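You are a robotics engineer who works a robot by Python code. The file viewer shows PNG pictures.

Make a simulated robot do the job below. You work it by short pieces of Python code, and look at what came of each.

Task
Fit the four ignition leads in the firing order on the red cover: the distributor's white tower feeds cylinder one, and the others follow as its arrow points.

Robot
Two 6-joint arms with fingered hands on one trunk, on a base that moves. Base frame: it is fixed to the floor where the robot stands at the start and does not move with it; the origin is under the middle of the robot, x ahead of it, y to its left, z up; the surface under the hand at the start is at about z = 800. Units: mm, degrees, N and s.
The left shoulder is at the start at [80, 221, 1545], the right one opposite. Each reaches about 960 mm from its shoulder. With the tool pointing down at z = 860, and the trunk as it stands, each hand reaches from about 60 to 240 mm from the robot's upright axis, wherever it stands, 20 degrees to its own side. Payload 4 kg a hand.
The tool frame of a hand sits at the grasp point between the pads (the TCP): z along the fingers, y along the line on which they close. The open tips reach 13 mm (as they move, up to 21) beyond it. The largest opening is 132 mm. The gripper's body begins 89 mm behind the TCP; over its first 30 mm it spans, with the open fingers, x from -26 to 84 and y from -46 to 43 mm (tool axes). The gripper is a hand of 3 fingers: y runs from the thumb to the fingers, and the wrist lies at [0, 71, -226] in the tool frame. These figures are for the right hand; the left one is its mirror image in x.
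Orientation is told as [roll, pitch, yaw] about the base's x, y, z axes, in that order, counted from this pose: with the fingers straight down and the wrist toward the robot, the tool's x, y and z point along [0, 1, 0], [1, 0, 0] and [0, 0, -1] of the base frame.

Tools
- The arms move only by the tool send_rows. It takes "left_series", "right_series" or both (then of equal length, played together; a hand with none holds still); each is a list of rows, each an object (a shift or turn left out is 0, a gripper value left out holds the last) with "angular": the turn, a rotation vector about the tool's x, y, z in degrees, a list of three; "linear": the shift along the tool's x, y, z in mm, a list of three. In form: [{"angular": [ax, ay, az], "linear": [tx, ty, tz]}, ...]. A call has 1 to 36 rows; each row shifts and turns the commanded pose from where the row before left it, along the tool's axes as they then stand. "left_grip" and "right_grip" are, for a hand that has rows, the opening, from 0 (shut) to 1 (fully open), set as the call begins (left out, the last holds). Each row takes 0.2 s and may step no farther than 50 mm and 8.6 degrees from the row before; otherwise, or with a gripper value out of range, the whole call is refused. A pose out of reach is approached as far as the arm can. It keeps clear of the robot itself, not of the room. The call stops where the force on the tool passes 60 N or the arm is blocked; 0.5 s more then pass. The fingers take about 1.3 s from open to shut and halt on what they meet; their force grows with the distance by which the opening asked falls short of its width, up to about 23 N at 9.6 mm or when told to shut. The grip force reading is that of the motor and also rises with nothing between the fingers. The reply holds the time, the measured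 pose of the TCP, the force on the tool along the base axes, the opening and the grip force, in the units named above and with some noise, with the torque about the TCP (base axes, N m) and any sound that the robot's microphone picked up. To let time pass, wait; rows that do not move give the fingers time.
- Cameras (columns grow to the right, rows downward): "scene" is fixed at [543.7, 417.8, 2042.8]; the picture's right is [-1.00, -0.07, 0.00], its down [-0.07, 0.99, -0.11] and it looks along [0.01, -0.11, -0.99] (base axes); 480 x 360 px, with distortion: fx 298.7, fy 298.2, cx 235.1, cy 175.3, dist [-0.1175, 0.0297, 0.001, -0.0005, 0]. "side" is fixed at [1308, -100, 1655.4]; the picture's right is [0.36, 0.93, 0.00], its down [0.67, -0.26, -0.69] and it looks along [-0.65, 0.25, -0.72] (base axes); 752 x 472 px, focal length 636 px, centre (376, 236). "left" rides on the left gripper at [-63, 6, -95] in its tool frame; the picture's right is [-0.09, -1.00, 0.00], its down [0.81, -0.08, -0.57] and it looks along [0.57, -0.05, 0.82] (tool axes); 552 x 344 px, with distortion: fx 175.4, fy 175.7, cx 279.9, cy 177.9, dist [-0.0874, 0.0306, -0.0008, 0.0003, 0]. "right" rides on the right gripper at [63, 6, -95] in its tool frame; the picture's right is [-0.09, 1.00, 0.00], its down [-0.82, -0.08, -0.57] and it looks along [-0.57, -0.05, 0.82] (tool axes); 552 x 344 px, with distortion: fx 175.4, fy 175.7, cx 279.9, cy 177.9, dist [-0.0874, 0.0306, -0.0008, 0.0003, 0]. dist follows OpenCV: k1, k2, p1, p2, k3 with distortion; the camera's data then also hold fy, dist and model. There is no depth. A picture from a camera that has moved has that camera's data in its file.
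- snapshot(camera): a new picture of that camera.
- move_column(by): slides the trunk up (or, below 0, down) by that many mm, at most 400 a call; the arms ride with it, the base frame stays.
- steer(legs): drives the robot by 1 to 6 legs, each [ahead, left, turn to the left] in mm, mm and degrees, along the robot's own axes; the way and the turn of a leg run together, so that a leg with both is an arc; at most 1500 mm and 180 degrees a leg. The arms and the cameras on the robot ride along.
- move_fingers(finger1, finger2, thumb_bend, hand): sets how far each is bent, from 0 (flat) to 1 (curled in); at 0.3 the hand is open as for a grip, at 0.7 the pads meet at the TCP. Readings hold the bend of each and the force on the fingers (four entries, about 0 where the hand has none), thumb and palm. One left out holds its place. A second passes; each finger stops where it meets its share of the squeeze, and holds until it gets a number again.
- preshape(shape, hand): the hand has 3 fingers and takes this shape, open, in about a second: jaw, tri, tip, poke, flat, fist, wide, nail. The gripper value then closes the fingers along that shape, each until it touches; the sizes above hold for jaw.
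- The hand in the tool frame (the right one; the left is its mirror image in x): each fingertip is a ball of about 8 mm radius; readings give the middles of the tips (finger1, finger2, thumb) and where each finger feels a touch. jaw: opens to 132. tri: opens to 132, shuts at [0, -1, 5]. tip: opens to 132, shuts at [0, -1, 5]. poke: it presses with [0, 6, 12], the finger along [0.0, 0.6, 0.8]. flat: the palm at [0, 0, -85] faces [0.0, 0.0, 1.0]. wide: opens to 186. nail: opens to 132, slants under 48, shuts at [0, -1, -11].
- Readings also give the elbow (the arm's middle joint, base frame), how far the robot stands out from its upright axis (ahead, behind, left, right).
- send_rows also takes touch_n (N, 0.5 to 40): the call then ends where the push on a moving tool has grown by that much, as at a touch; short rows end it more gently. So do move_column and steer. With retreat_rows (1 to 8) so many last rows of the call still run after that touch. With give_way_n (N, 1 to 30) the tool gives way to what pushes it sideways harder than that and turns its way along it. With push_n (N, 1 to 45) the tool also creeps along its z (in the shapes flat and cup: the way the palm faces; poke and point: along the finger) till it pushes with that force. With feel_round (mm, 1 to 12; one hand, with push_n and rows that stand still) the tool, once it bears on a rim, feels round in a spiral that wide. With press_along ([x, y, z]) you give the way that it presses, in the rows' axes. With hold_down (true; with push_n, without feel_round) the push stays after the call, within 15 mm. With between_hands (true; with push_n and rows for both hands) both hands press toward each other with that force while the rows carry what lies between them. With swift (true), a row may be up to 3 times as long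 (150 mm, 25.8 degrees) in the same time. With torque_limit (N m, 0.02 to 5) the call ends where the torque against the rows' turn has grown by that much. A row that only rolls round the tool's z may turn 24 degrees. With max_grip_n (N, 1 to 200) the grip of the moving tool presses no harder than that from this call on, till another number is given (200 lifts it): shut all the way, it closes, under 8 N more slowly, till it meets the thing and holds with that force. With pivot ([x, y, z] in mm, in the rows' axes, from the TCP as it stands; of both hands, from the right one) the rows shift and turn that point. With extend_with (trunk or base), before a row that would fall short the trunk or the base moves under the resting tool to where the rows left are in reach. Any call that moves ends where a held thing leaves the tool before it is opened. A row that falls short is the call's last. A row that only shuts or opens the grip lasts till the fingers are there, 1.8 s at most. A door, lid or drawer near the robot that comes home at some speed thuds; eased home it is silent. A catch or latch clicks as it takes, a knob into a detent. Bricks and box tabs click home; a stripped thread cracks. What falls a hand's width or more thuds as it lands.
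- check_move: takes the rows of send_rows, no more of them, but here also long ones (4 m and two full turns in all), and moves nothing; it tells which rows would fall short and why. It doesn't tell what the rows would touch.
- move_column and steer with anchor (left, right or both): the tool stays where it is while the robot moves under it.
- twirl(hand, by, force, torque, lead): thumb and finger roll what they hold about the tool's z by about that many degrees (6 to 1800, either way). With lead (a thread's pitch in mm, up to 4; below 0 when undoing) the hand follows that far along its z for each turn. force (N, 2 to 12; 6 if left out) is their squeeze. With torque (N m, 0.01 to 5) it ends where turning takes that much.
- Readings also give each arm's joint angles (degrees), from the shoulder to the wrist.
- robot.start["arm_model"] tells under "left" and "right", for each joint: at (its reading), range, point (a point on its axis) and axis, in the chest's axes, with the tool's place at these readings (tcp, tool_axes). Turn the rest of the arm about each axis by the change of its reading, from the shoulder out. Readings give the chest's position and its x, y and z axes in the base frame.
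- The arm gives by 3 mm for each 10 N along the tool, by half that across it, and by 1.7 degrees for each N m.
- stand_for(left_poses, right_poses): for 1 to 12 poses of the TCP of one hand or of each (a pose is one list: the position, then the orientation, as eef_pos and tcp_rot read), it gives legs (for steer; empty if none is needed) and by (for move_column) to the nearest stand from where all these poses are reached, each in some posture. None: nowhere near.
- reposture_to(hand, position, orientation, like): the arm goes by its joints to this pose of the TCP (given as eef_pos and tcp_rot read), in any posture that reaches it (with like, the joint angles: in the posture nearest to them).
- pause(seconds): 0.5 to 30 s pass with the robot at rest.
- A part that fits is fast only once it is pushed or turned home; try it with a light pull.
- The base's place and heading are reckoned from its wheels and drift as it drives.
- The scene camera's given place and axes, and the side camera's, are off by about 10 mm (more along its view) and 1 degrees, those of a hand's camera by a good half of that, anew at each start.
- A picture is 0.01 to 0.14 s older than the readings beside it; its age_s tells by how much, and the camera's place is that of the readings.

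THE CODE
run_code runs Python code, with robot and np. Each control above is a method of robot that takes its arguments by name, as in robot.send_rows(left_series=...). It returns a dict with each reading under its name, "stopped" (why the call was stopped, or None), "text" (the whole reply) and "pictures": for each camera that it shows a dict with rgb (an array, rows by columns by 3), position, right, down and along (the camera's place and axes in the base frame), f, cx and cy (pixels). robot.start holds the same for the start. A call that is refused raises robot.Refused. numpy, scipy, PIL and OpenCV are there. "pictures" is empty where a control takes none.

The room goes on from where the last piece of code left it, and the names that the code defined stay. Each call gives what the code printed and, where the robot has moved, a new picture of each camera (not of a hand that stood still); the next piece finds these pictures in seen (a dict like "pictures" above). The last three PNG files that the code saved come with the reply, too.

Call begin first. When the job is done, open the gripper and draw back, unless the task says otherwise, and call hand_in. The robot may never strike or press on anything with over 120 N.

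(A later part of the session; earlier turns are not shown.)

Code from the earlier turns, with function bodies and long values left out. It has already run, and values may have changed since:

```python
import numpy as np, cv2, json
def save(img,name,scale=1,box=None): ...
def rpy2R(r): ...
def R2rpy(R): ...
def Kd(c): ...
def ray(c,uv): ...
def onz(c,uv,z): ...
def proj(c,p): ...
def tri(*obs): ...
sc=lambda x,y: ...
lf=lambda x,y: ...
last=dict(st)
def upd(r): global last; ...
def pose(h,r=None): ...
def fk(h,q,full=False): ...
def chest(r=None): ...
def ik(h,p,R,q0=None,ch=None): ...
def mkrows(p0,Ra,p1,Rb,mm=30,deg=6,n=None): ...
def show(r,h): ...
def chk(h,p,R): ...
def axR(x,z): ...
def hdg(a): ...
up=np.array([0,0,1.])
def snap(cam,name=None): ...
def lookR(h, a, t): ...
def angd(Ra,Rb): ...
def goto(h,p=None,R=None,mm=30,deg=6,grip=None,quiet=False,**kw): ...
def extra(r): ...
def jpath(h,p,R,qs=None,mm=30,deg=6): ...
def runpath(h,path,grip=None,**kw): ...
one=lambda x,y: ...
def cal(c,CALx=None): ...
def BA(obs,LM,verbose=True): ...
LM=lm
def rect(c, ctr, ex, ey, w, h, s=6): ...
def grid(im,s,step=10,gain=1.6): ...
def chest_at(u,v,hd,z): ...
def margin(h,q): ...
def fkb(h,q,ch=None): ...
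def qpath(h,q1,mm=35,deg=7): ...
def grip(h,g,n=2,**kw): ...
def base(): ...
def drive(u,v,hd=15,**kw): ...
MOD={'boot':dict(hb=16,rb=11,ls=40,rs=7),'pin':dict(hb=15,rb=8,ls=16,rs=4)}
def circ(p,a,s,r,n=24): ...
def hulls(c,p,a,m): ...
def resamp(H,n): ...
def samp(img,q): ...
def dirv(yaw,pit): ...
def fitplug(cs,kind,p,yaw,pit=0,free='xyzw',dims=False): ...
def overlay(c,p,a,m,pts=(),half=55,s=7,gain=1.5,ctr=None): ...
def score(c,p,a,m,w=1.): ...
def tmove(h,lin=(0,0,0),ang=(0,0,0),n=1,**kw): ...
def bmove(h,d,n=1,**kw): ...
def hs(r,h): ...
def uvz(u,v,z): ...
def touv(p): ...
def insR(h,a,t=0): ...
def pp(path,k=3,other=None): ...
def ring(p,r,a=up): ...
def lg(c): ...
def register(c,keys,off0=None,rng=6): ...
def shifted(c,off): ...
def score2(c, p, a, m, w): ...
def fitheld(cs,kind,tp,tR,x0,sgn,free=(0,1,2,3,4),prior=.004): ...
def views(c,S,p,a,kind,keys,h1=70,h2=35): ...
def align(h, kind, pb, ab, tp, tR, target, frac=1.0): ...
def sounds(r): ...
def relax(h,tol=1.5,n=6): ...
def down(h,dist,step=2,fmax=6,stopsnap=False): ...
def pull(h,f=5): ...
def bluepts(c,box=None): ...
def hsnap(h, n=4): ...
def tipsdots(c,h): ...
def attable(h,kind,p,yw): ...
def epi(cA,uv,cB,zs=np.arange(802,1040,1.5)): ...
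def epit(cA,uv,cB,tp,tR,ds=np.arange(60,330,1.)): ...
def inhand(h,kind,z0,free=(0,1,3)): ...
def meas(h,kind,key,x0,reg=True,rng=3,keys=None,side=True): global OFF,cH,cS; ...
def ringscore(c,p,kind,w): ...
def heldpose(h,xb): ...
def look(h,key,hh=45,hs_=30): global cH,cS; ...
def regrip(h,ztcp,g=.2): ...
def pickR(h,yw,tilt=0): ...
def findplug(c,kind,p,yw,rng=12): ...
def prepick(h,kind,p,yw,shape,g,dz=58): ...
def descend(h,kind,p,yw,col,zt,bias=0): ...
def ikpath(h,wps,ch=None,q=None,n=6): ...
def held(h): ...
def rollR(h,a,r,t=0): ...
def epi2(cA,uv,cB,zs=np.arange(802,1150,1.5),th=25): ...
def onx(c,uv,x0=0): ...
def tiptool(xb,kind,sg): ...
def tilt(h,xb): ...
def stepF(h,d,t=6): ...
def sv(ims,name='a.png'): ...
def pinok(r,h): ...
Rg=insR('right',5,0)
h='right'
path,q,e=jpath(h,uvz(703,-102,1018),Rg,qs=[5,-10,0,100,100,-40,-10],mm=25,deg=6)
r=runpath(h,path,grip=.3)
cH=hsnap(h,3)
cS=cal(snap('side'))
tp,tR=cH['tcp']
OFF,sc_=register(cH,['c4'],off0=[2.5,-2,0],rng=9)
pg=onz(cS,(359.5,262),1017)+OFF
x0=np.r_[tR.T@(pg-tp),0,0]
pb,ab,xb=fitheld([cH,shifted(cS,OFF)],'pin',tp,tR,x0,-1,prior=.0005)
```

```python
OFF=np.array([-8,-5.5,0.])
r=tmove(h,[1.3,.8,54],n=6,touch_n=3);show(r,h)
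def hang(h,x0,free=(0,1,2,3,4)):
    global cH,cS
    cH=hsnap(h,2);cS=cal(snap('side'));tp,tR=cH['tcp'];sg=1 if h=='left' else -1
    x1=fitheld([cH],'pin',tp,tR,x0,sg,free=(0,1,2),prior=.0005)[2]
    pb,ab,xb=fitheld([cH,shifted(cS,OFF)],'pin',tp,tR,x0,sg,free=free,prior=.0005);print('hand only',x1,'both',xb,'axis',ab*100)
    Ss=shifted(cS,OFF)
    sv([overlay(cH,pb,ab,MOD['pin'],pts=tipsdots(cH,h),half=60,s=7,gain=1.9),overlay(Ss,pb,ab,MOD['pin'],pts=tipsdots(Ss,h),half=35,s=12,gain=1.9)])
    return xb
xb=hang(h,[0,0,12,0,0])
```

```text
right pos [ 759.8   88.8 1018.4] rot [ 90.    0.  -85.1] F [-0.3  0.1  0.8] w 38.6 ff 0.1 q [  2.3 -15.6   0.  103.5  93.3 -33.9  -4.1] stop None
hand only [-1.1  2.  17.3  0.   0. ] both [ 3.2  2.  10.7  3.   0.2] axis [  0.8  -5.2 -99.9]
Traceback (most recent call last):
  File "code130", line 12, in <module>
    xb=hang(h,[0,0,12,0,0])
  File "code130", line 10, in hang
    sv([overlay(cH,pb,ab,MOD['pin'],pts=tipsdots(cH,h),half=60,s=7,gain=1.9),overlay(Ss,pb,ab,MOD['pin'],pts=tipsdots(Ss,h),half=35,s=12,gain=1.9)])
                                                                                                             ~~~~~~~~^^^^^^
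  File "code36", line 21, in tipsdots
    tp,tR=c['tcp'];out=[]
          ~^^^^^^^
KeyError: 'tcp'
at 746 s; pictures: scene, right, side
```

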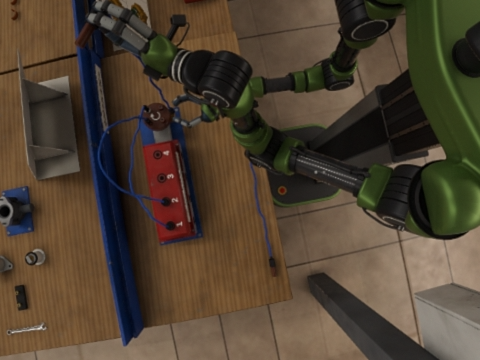

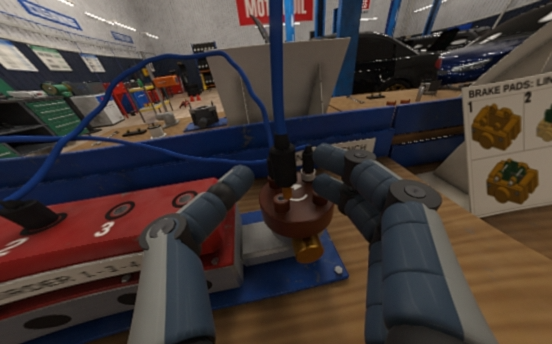

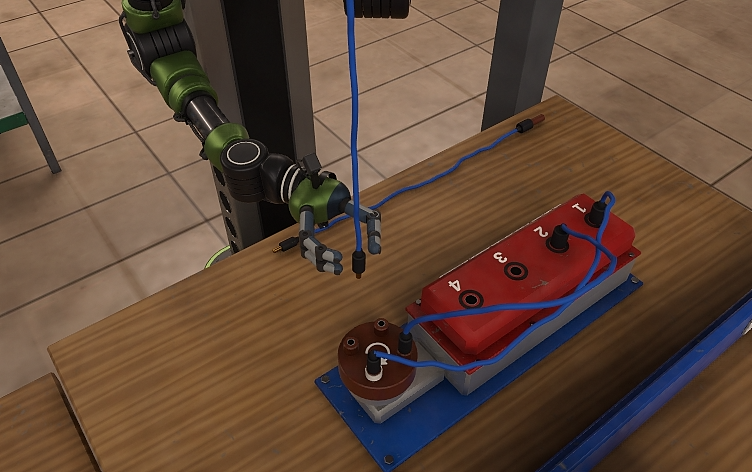

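```python
def hang(h,x0,free=(0,1,2,3,4),new=True):
    global cH,cS
    if new:cH=hsnap(h,2);cS=cal(snap('side'))
    tp,tR=cH['tcp'];sg=1 if h=='left' else -1
    x1=fitheld([cH],'pin',tp,tR,x0,sg,free=(0,1,2),prior=.0005)[2]
    pb,ab,xb=fitheld([cH,shifted(cS,OFF)],'pin',tp,tR,x0,sg,free=free,prior=.0005);print('hand only',x1,'both',xb,'axis',ab*100)
    Ss=dict(shifted(cS,OFF));Ss['tcp']=cH['tcp']
    sv([overlay(cH,pb,ab,MOD['pin'],pts=tipsdots(cH,h)+[ring(LM[k]+OFF,r_) for k in('t3','t4') for r_ in(4.6,10)],half=60,s=7,gain=1.9),overlay(Ss,pb,ab,MOD['pin'],pts=tipsdots(Ss,h),half=42,s=10,gain=1.9)])
    return xb
print(register(cH,['t3','t4'],rng=6))
xb=hang(h,[0,0,12,0,0],new=False)
```

```text
(array([-3.3, -4.1,  0. ]), np.float64(-0.07698053121566772))
hand only [-1.1  2.  17.3  0.   0. ] both [ 3.2  2.  10.7  3.   0.2] axis [  0.8  -5.2 -99.9]
at 746 s; pictures: a.png
```

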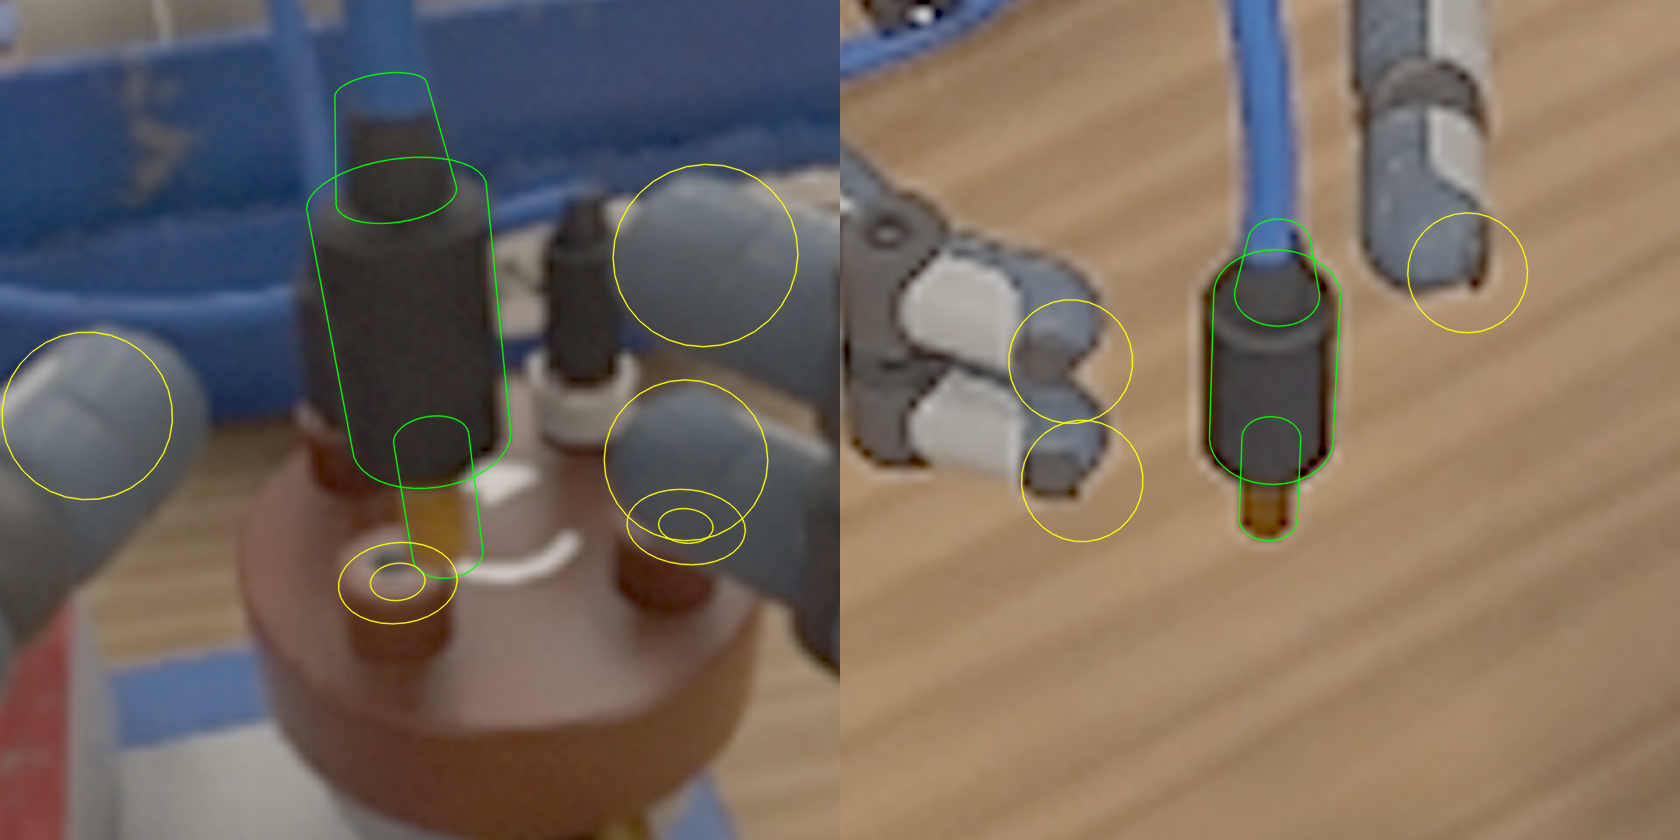

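```python
OFF=np.array([-3.,-4.1,0])
xb=hang(h,[0,2,16,0,0],new=False)
r=tmove(h,[xb[0],xb[1],xb[2]-4.3],n=3,touch_n=3);show(r,h)
r=grip(h,.21,3)
xb=hang(h,[0,0,4.3,0,0])
```

```text
hand only [-2.   2.  18.4  0.   0. ] both [ 1.4  1.5 14.2  1.8  1.1] axis [  2.1  -3.  -99.9]
right pos [ 769.6   87.4 1021.3] rot [ 90.    0.  -85.1] F [ 0.2 -0.9  0.3] w 38.6 ff 0.1 q [  3.  -14.1   0.  102.6  92.3 -34.5  -2.9] stop None
hand only [-3.8  0.3  7.6  0.   0. ] both [-2.  -0.3  6.   1.5 -0.8] axis [  -1.1   -2.7 -100. ]
at 748 s; pictures: scene, right, side, a.png
```

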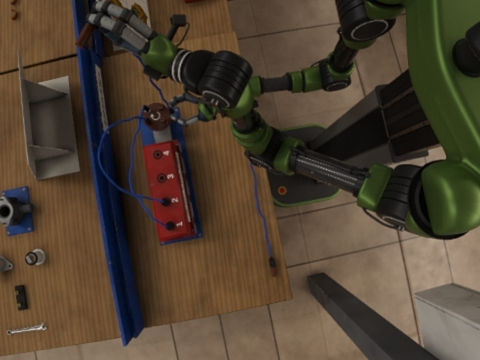

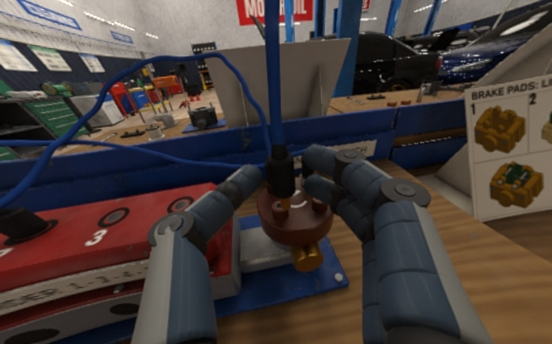

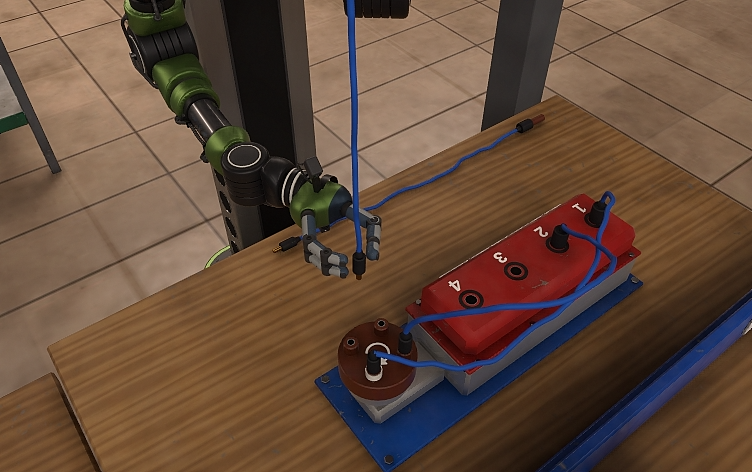

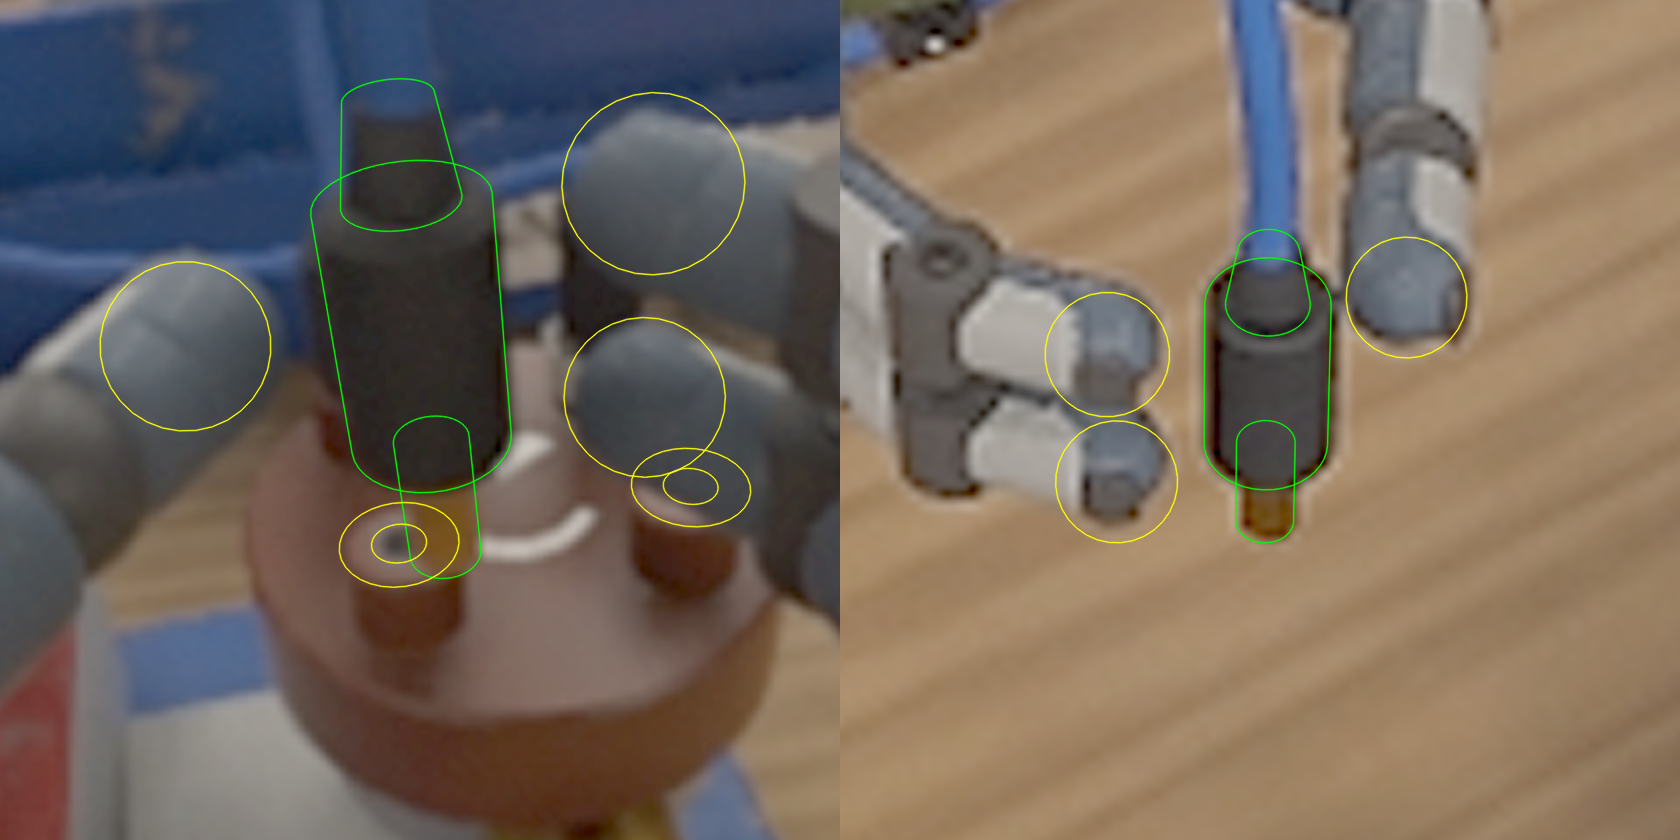

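```python
def touchmean(h,n=3):
    T=[];P=[]
    for i in range(n):
        r=upd(robot.pause(seconds=.5));t=r.get(h+'_touch')
        if t and all(x is not None for x in t):T.append(t);P.append(r[h+'_fingertips'])
    if not T:print('no touch',r.get(h+'_touch'));return None
    T=np.mean(T,0);P=np.mean(P,0);print('touch',T.tolist() and np.round(T,1).tolist(),'tips',np.round(P,1).tolist(),'ff',r[h+'_finger forces'],'left',r.get('left_touch'))
    return T,P
r=tmove(h,[-3,0,2.3],n=2)
r=grip(h,0,6,max_grip_n=5);show(r,h)
touchmean(h)
xb=hang(h,[0,0,4.3,0,0])
```

```text
right pos [ 771.1   87.2 1018.1] rot [ 90.    0.  -85.1] F [-1.   0.2  0.4] w 12.9 ff 5.1 q [  3.  -13.8   0.  101.9  92.9 -34.5  -3.7] stop None
touch [[11.1, 8.3, 5.9], [-11.8, 7.9, 4.8], [0.2, -8.7, 5.0]] tips [[12.6, 14.6, 5.2], [-12.0, 15.6, 5.9], [0.0, -14.9, 3.7]] ff [2.8, 2.7, 0.1, 0.0, 5.5, 0.0] left [[-11.8, 11.7, 3.6], [10.4, 12.0, 3.4], [-0.3, -9.4, 3.6]]
hand only [-1.5  0.1  7.2  0.   0. ] both [ 1.5 -1.4  4.4  2.1  0.2] axis [  0.7  -3.7 -99.9]
at 753 s; pictures: scene, right, side, a.png
```

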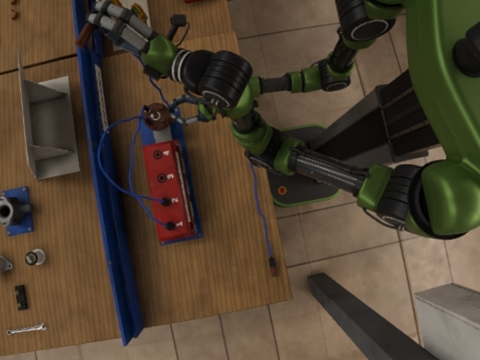

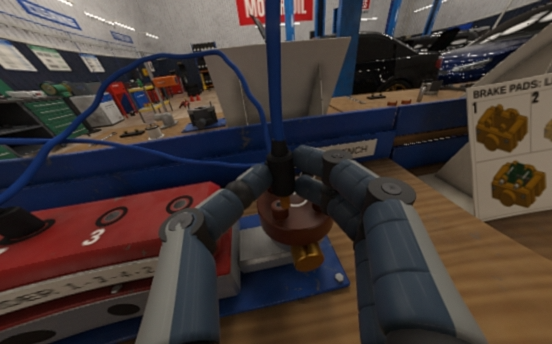

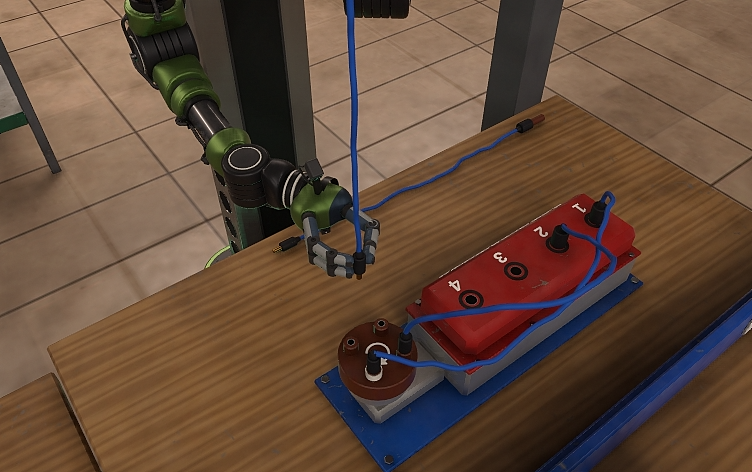

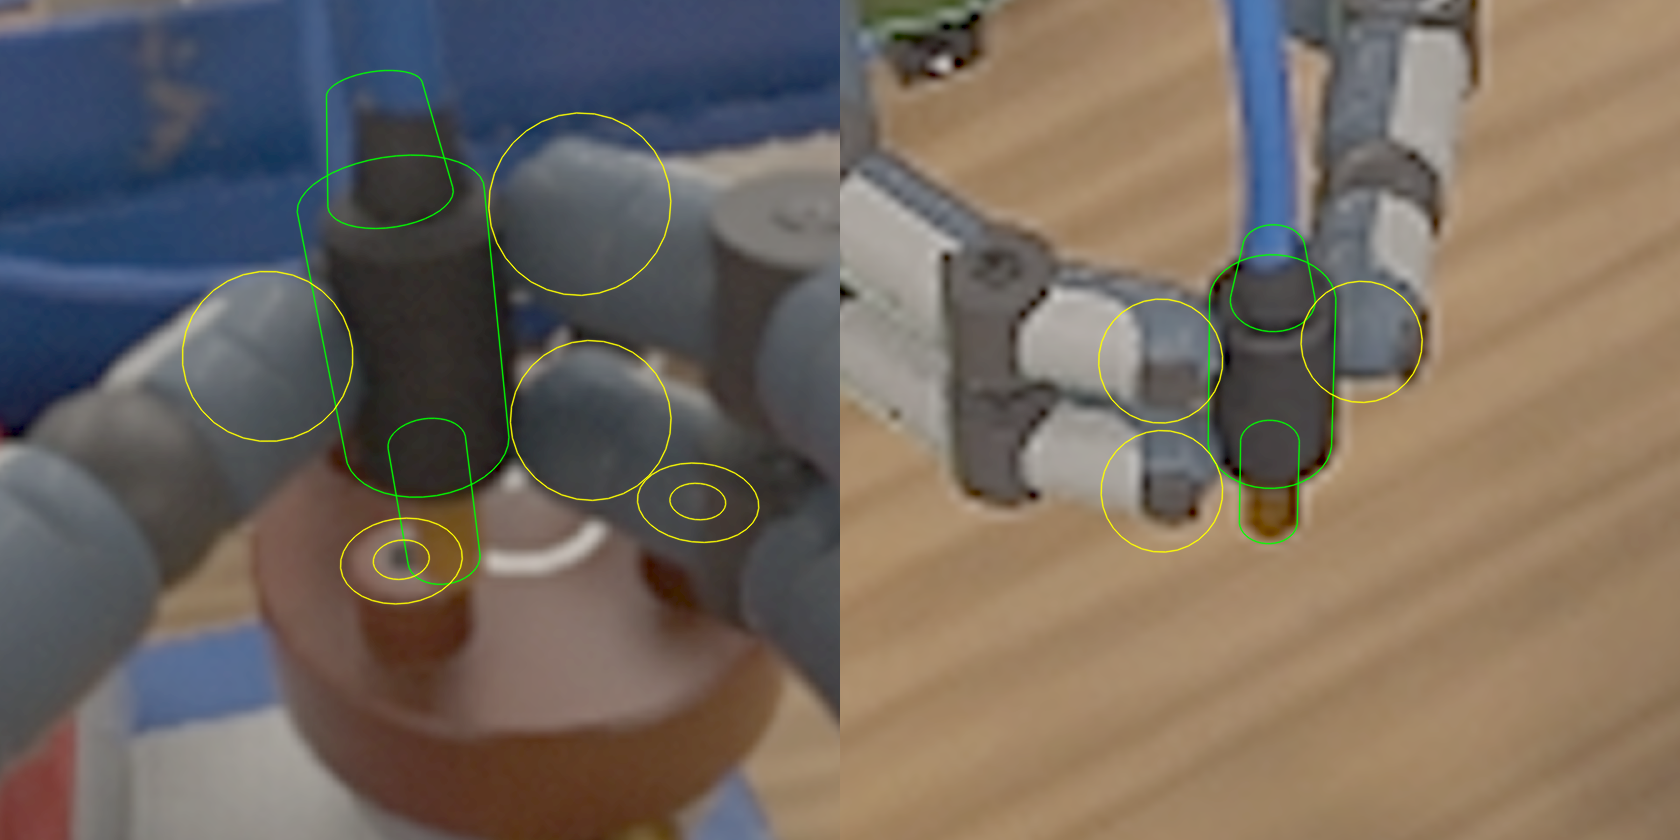

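```python
def both(dl,dr,n,**kw):
    rows={}
    for hh,d in(('left',dl),('right',dr)):
        l=pose(hh)[1].T@np.array(d,float)/n
        rows[hh+'_series']=[{'linear':[float(x) for x in l]}]*n
    return upd(robot.send_rows(**rows,**kw))
r=grip(h,0,2,max_grip_n=8)
xP=np.array([-1.5,0,5.6,0,0]);tp,tR=cH['tcp']
d=LM['t4']+OFF+[0,0,9+29.7]-(tp+tR@xP[:3]);print(d)
r=bmove('left',[0,0,-6],n=1)
r=both(d+[0,0,-4],d,8);show(r,h);hs(r,h);hs(r,'left')
def measp(h,key,x0,free=(0,1,3),reg=True):
    global OFF,cH,cS
    cH=hsnap(h,3);cS=cal(snap('side'));tp,tR=cH['tcp']
    if reg:OFF,sc_=register(cH,[key],rng=3)
    pb,ab,xb=fitheld([cH],'pin',tp,tR,x0,1 if h=='left' else -1,free=free,prior=.002)
    tip=pb+ab*29.7
    print('OFF',OFF,'inhand',xb,'axis',ab*100,'tip-socket',tip-LM[key]-OFF)
    sv(views(cH,cS,pb,ab,'pin',[key],52,30))
    return pb,ab,xb,tp,tR
pb,ab,xb,tp,tR=measp(h,'t4',xP)
```

```text
[ 48.1  13.4 -35.6]
right pos [819.5 101.3 982.5] rot [ 90.1   0.  -85.1] F [0.5 0.3 0.4] w 12.3 ff 8.0 q [  2.1  -5.4   0.   88.2 100.9 -34.3 -13.2] stop None
 w 12.3 ff [4.1, 3.6, 0.0, 0.0, 7.6, 0.0] tips [[12.6, 14.6, 5.2], [-12.3, 14.1, 5.0], [0.0, -14.9, 3.7]] [[11.9, 8.7, 5.1], [-11.6, 7.6, 5.1], [-0.3, -9.3, 4.1]]
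 w 19.8 ff [11.5, 11.5, 0.0, 0.0, 23.2, 0.0] tips [[-11.5, 17.4, 3.6], [12.3, 18.7, 4.2], [0.0, -15.2, 3.8]] [[-11.7, 12.7, 4.4], [11.4, 13.7, 3.3], [-0.4, -8.9, 4.5]]
OFF [-2.4 -4.9  0. ] inhand [0.1 0.1 5.6 0.7 0. ] axis [   0.2   -1.1 -100. ] tip-socket [-1.3  1.4 11.4]
at 756 s; pictures: scene, right, left, side, a.png
```

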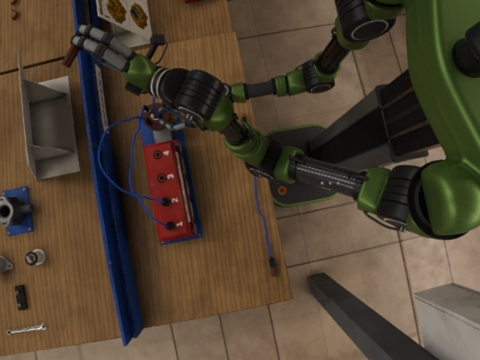

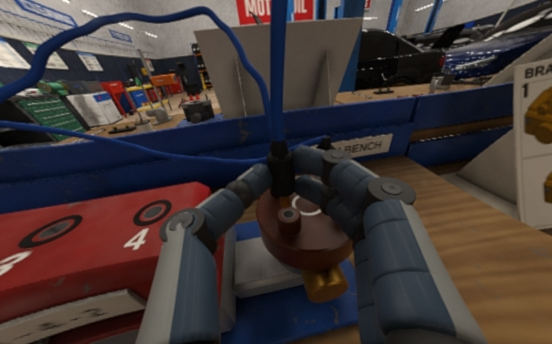

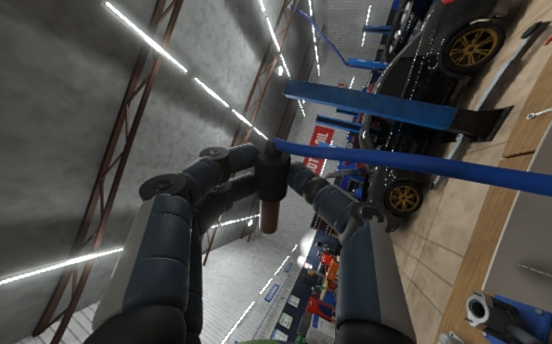

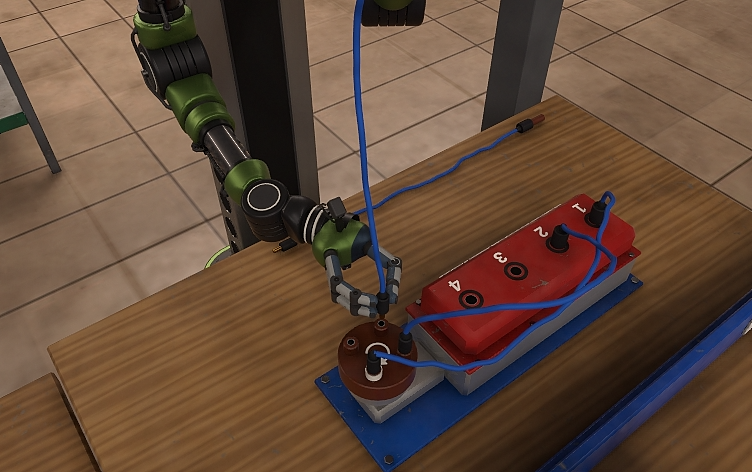

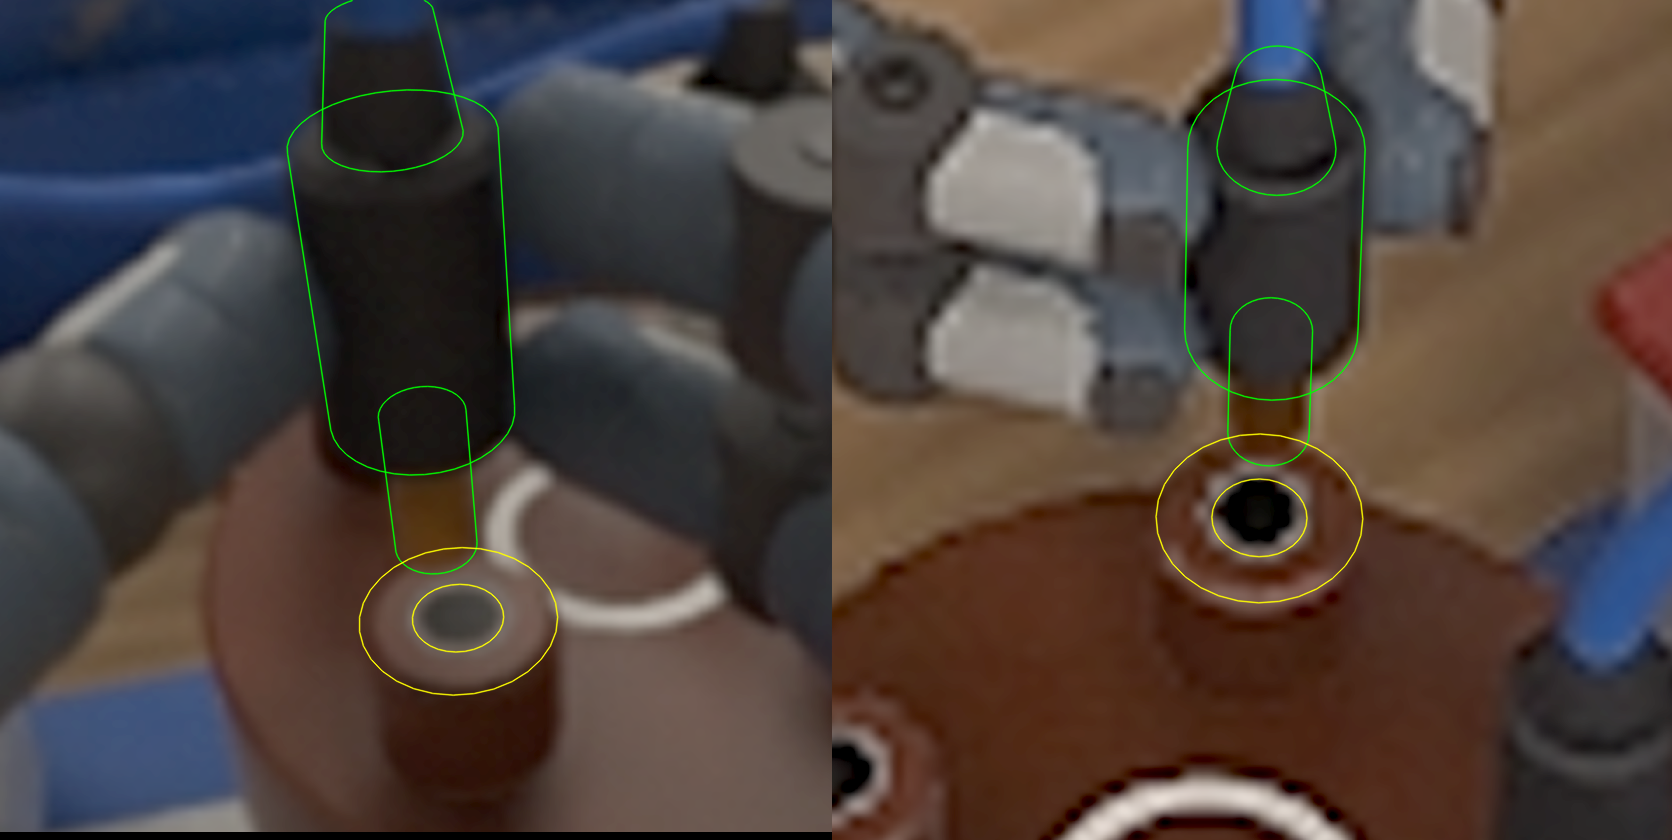

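```python
r=both([0,0,-10],[1.3,-1.4,-7.4],2)
pb,ab,xb,tp,tR=measp(h,'t4',xb,reg=False)
e_=pb+ab*29.7-LM['t4']-OFF
r=both([0,0,-8],[-e_[0]*.8,-e_[1]*.8,-1],1)
r=down(h,9,step=1.5,fmax=2.5);hs(r,h)
look(h,'t4',42,30)
```

```text
OFF [-2.4 -4.9  0. ] inhand [ 0.2 -0.4  5.6  2.   0. ] axis [  0.3  -3.5 -99.9] tip-socket [-0.8 -0.6  2.3]
[820.7 100.1 970.5] [ 0.3 -0.2 -0.6] [0.0, -0.03, 0.04] 12.4 [4.1, 4.0, 0.0, 0.0, 8.0, 0.0] []
[820.9  99.1 968.8] [-0.3  1.1  0.7] [-0.01, -0.02, 0.0] 12.4 [4.2, 4.1, 0.1, 0.0, 8.1, 0.1] []
[821.4 100.8 969.7] [ 0.1 -0.1 -0.2] [0.04, 0.01, -0.01] 12.4 [4.1, 4.0, 0.0, 0.0, 8.1, 0.1] []
[822.4  99.7 967.4] [ 0.  -1.   0.5] [0.0, 0.01, 0.02] 12.4 [4.0, 4.5, 0.0, 0.0, 7.9, 0.0] []
[820.9  99.7 966.2] [-0.7 -0.6  1.9] [-0.01, -0.02, 0.0] 12.4 [3.8, 4.9, 0.0, 0.1, 7.8, 0.0] []
[822.  100.1 965.9] [-1.1 -1.2  3.8] [-0.05, -0.01, -0.04] 12.4 [3.9, 5.0, 0.0, 0.1, 7.7, 0.1] []
 w 12.4 ff [3.9, 5.0, 0.0, 0.1, 7.7, 0.1] tips [[12.6, 14.6, 5.2], [-12.3, 14.1, 5.0], [0.0, -14.9, 3.7]] [[11.1, 8.2, 4.9], [-11.6, 8.9, 5.1], [0.3, -8.9, 5.3]]
tcp [821.5  99.  965.7] above 24.354802014141
at 762 s; pictures: scene, right, left, side, a.png
```

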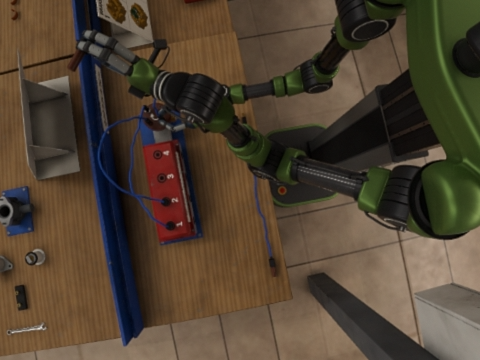

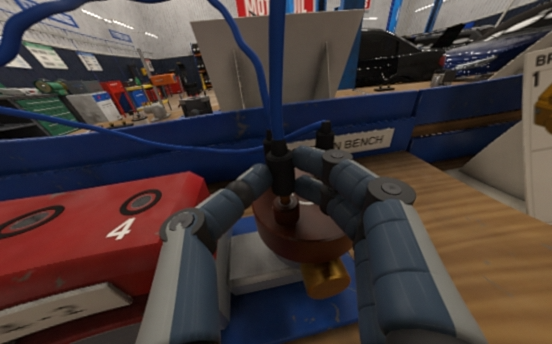

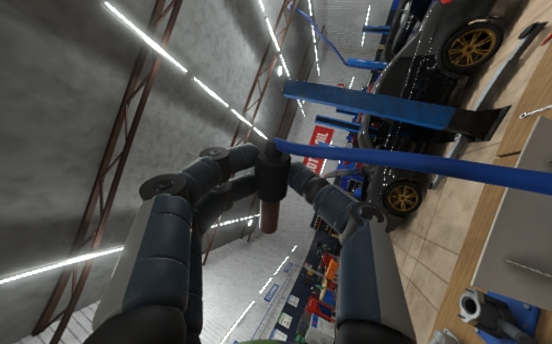

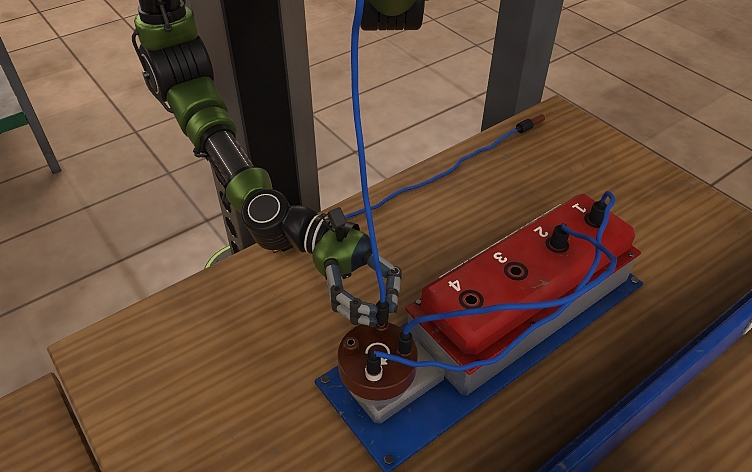

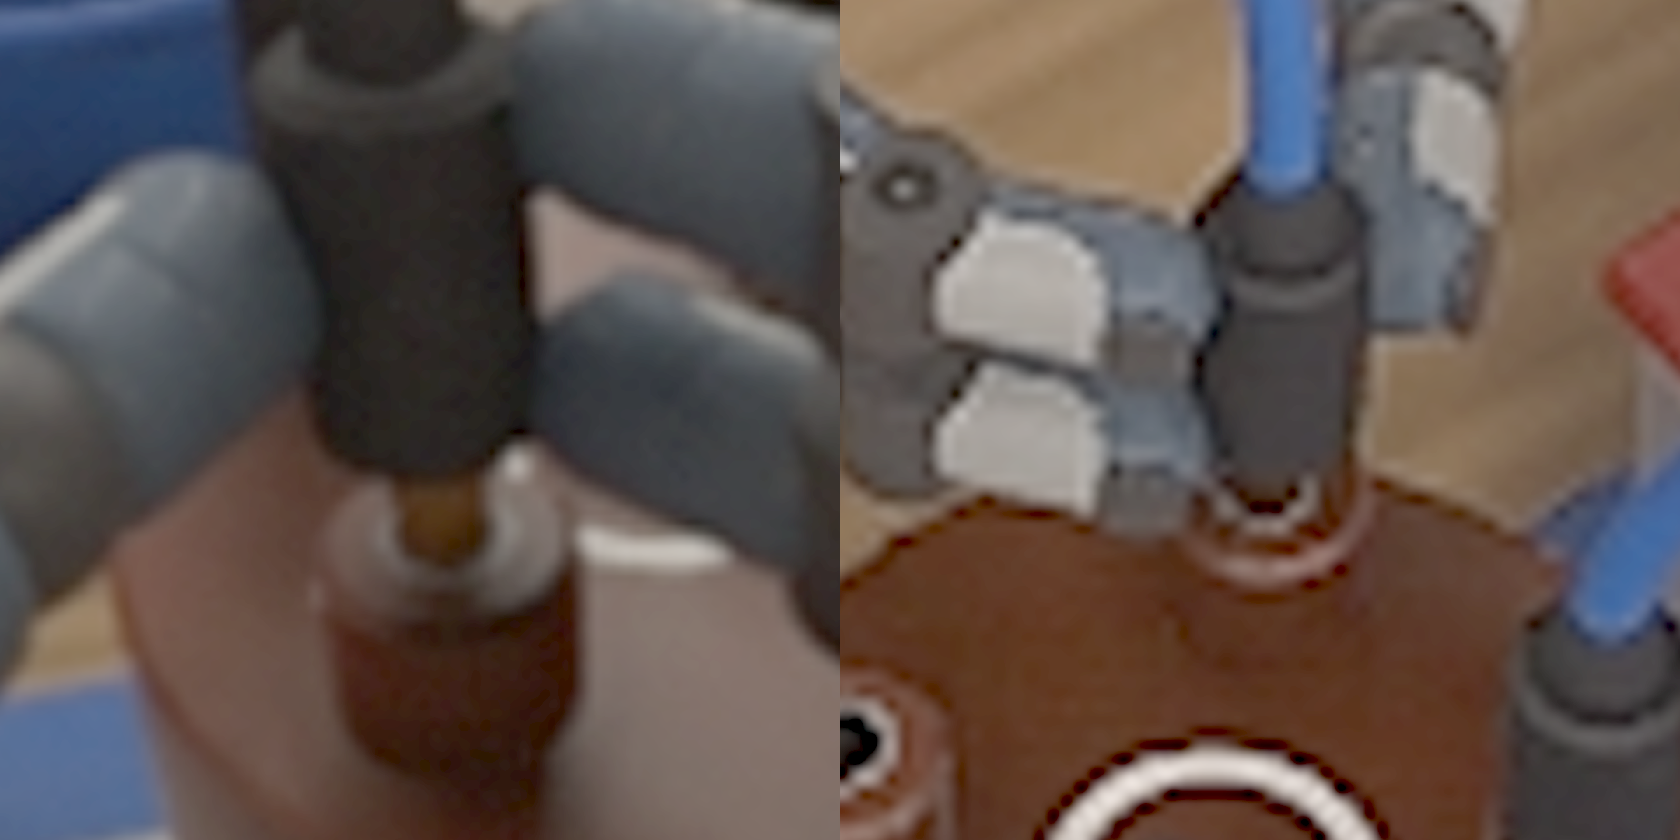

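```python
r=bmove('left',[0,0,-8])
r=grip(h,0,2,max_grip_n=200);hs(r,h)
for i in range(12):
    r=down(h,1.3,step=1.3,fmax=20,stopsnap=True)
    F=np.array(r[h+'_force'])
    if r['stopped'] or any('snap' in s for s in sounds(r)) or F[2]>19 or r[h+'_eef_pos'][2]<959.5 or not held(h):break
    if np.hypot(F[0],F[1])>2.5:bmove(h,[F[0]*.12,F[1]*.12,0])
hs(r,h)
look(h,'t4',42,30)
```

```text
w 12.3 ff [11.0, 11.2, 0.0, 0.2, 21.0, 0.0] tips [[12.6, 14.6, 5.2], [-12.3, 14.1, 5.0], [0.2, -14.2, 2.7]] [[11.0, 8.3, 4.7], [-12.6, 9.1, 5.6], [0.4, -8.5, 4.1]]
[822.2 100.5 965.7] [-0.7 -0.1  3.3] [-0.03, -0.03, -0.01] 12.6 [11.5, 11.6, 0.0, 0.1, 21.7, 0.0] []
[822.5 101.8 962.3] [0.3 0.3 3.6] [-0.01, -0.06, 0.0] 12.6 [11.5, 11.2, 0.1, 0.0, 22.2, 0.0] []
[822.  101.9 961.9] [-0.6 -0.7  3. ] [-0.04, 0.0, -0.01] 12.6 [11.4, 11.5, 0.1, 0.0, 21.8, 0.1] []
[822.1  99.9 960.9] [-1.1 -0.5  4.2] [-0.03, -0.05, -0.02] 12.6 [11.6, 11.3, 0.0, 0.0, 22.1, 0.0] []
[822.3 100.3 960.2] [ 0.1 -1.4  7.3] [-0.04, -0.03, -0.01] 12.7 [11.7, 11.7, 0.0, 0.0, 21.7, 0.0] []
[822.3 100.3 960. ] [ 0.9 -2.   8.1] [0.0, -0.08, 0.01] 12.8 [11.7, 11.7, 0.0, 0.0, 21.4, 0.1] []
[821.9 100.5 959.7] [ 0.1 -2.4  8.5] [-0.07, -0.06, 0.02] 12.8 [11.7, 12.0, 0.0, 0.0, 21.3, 0.1] []
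[821.9 100.3 959.2] [-0.4 -2.  10.7] [-0.04, -0.07, -0.01] 12.8 [11.7, 11.5, 0.1, 0.1, 21.5, 0.0] []
 w 12.8 ff [11.7, 11.5, 0.1, 0.1, 21.5, 0.0] tips [[12.6, 14.6, 5.2], [-12.3, 14.1, 5.0], [0.2, -14.2, 2.7]] [[11.2, 8.0, 5.0], [-11.6, 9.1, 5.2], [0.1, -8.3, 4.0]]
tcp [821.2  99.  959.1] above 17.762556776618908
at 768 s; pictures: scene, right, left, side, a.png
```

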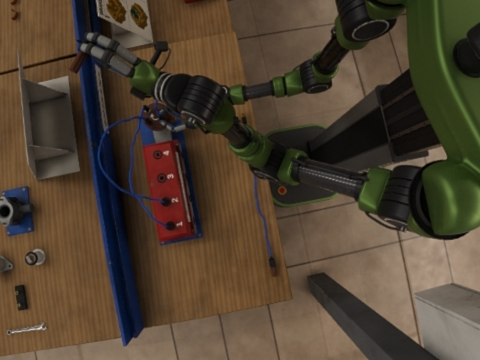

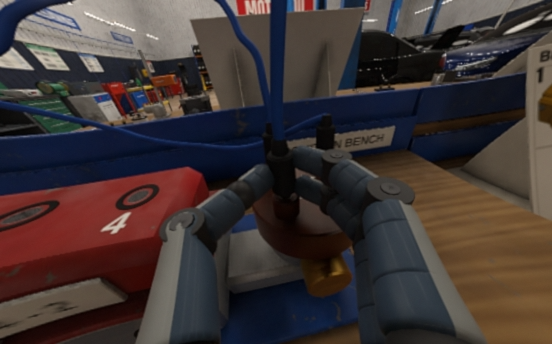

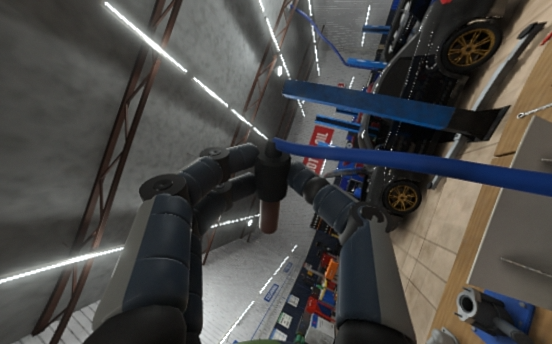

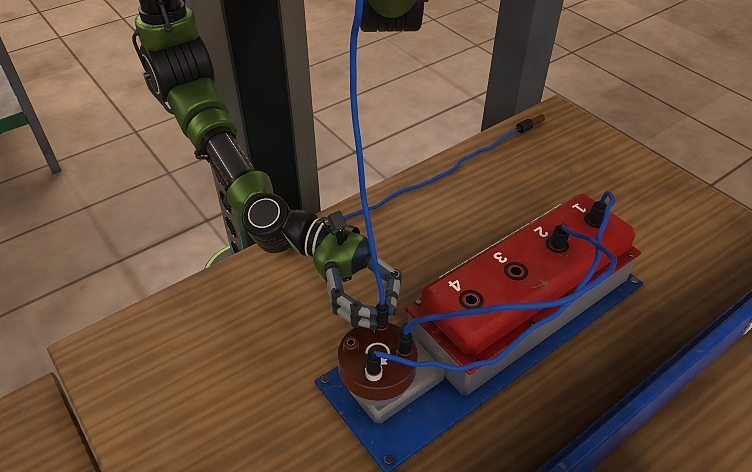

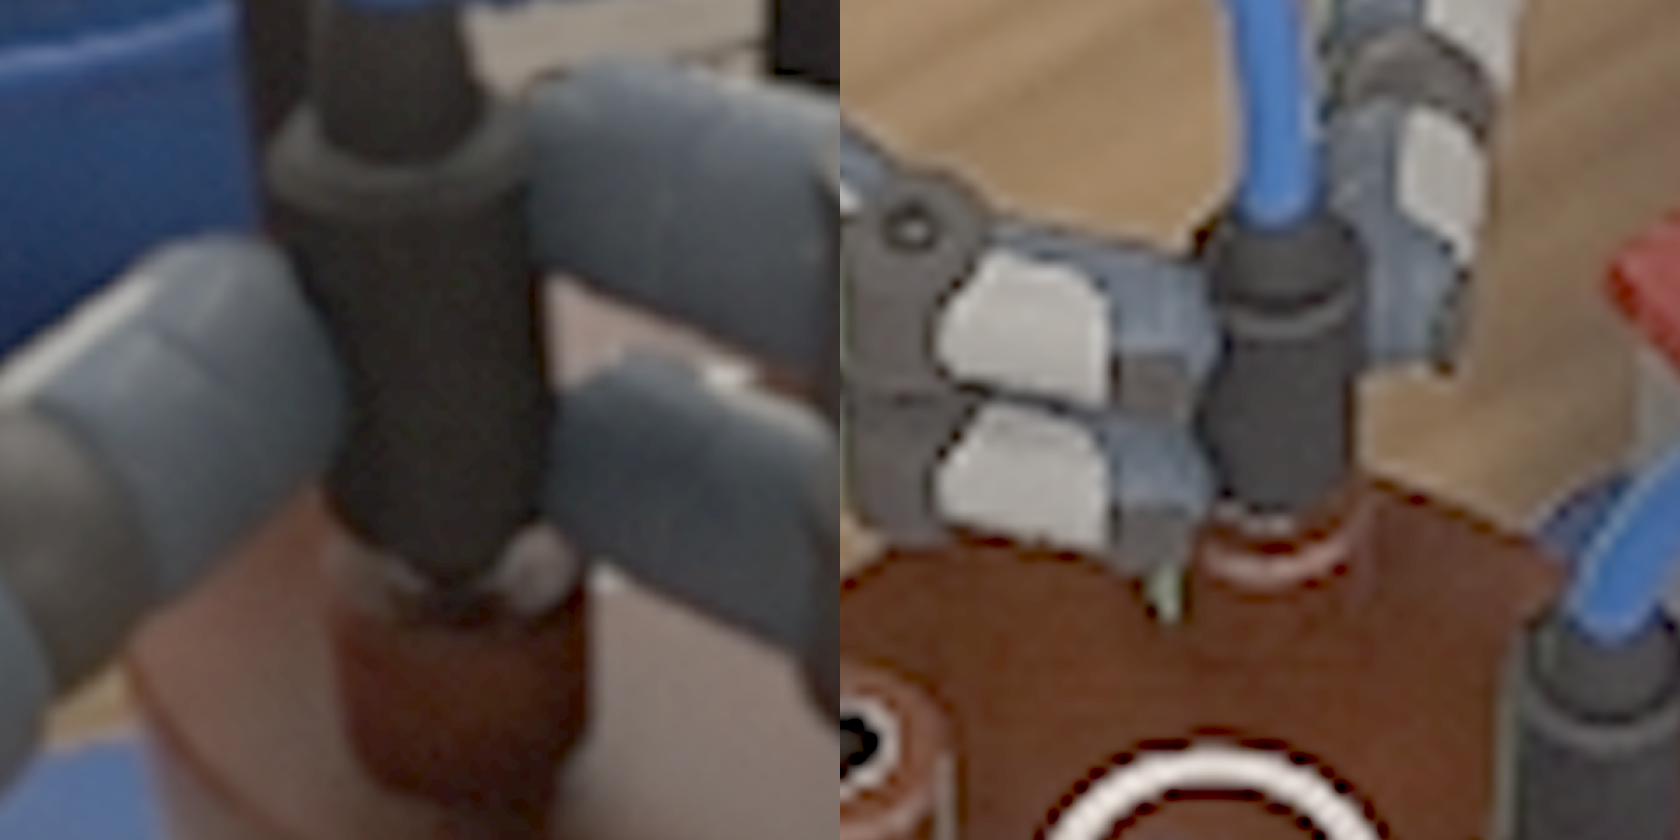

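```python
r=regrip(h,LM['t4'][2]+22.5,g=.18)
def pushhome(h,zmin,fmax=22,n=16,step=1.2):
    for i in range(n):
        r=down(h,step,step=step,fmax=fmax,stopsnap=True)
        F=np.array(r[h+'_force'])
        if any('snap' in s for s in sounds(r)):return True
        if r['stopped'] or F[2]>fmax-1 or r[h+'_eef_pos'][2]<zmin:break
        if np.hypot(F[0],F[1])>3:
            r=bmove(h,[F[0]*.1,F[1]*.1,0])
            if any('snap' in s for s in sounds(r)):print('snap');return True
    return False
ok=pushhome(h,956);print(ok)
hs(last,h);hs(last,'left')
look(h,'t4',42,30)
```

```text
right pos [822.6 100.1 964.9] rot [ 90.1  -0.1 -85.1] F [1.9 0.4 1. ] w 14.1 ff 22.9 q [  2.4  -4.2   0.   84.  105.  -35.2 -18.3] stop None
 w 14.1 ff [10.6, 10.5, 0.1, 0.0, 20.4, 0.0] tips [[11.7, 13.9, 4.6], [-11.8, 13.8, 5.2], [0.3, -14.1, 2.5]] [[9.8, 8.7, 4.6], [-12.0, 8.9, 3.7], [0.0, -8.2, 3.6]]
[822.6 100.1 964.9] [ 2.1 -0.3  1.6] [-0.01, -0.02, 0.0] 14.1 [10.7, 10.7, 0.1, 0.0, 20.2, 0.0] []
[822.5 100.1 964.6] [ 2.2 -1.2  6.3] [-0.01, -0.04, 0.0] 14.0 [11.1, 10.7, 0.0, 0.1, 19.8, 0.0] []
[821.4  99.6 963.6] [1.2 0.  8.7] [0.02, -0.05, 0.02] 14.0 [10.8, 10.7, 0.0, 0.0, 20.3, 0.0] []
[821.4  99.5 963.4] [ 1.5  0.2 11.4] [0.03, -0.08, 0.06] 14.0 [10.9, 10.5, 0.0, 0.0, 20.4, 0.0] []
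[821.4  99.5 963.4] [ 1.  -0.3 10.6] [0.03, -0.05, -0.02] 14.0 [10.9, 10.5, 0.0, 0.0, 20.5, 0.0] []
[821.6  99.6 963.6] [-0.3 -0.4 13.3] [0.02, -0.1, -0.01] 14.0 [10.9, 10.6, 0.0, 0.1, 20.4, 0.1] []
[822.4 100.4 963.2] [ 1.2 -0.2 15.6] [0.0, -0.05, -0.01] 14.0 [10.8, 11.1, 0.0, 0.0, 20.2, 0.0] []
[822.5 100.4 963. ] [-1.3 -1.2 17. ] [0.0, -0.05, 0.0] 14.0 [10.6, 11.1, 0.1, 0.1, 20.4, 0.0] []
[822.9 100.4 959.7] [-0.5 -0.4 13.1] [-0.03, -0.02, -0.03] 14.0 [10.6, 10.9, 0.1, 0.1, 20.7, 0.1] ['heard: snap']
True
 w 14.0 ff [10.6, 10.9, 0.1, 0.1, 20.7, 0.1] tips [[11.7, 13.9, 4.6], [-11.8, 13.8, 5.2], [0.3, -14.1, 2.5]] [[10.5, 8.0, 3.8], [-12.4, 8.6, 3.9], [-0.1, -8.1, 4.4]]
 w 19.8 ff [11.6, 10.1, 0.0, 0.1, 21.8, 0.0] tips [[-11.5, 17.4, 3.6], [12.3, 18.7, 4.2], [-0.2, -14.7, 5.0]] [[-12.5, 12.3, 3.7], [10.7, 13.0, 4.0], [-0.1, -8.8, 3.9]]
tcp [822.7  99.6 958.4] above 17.04534598972782
at 781 s; pictures: scene, side, a.png
```

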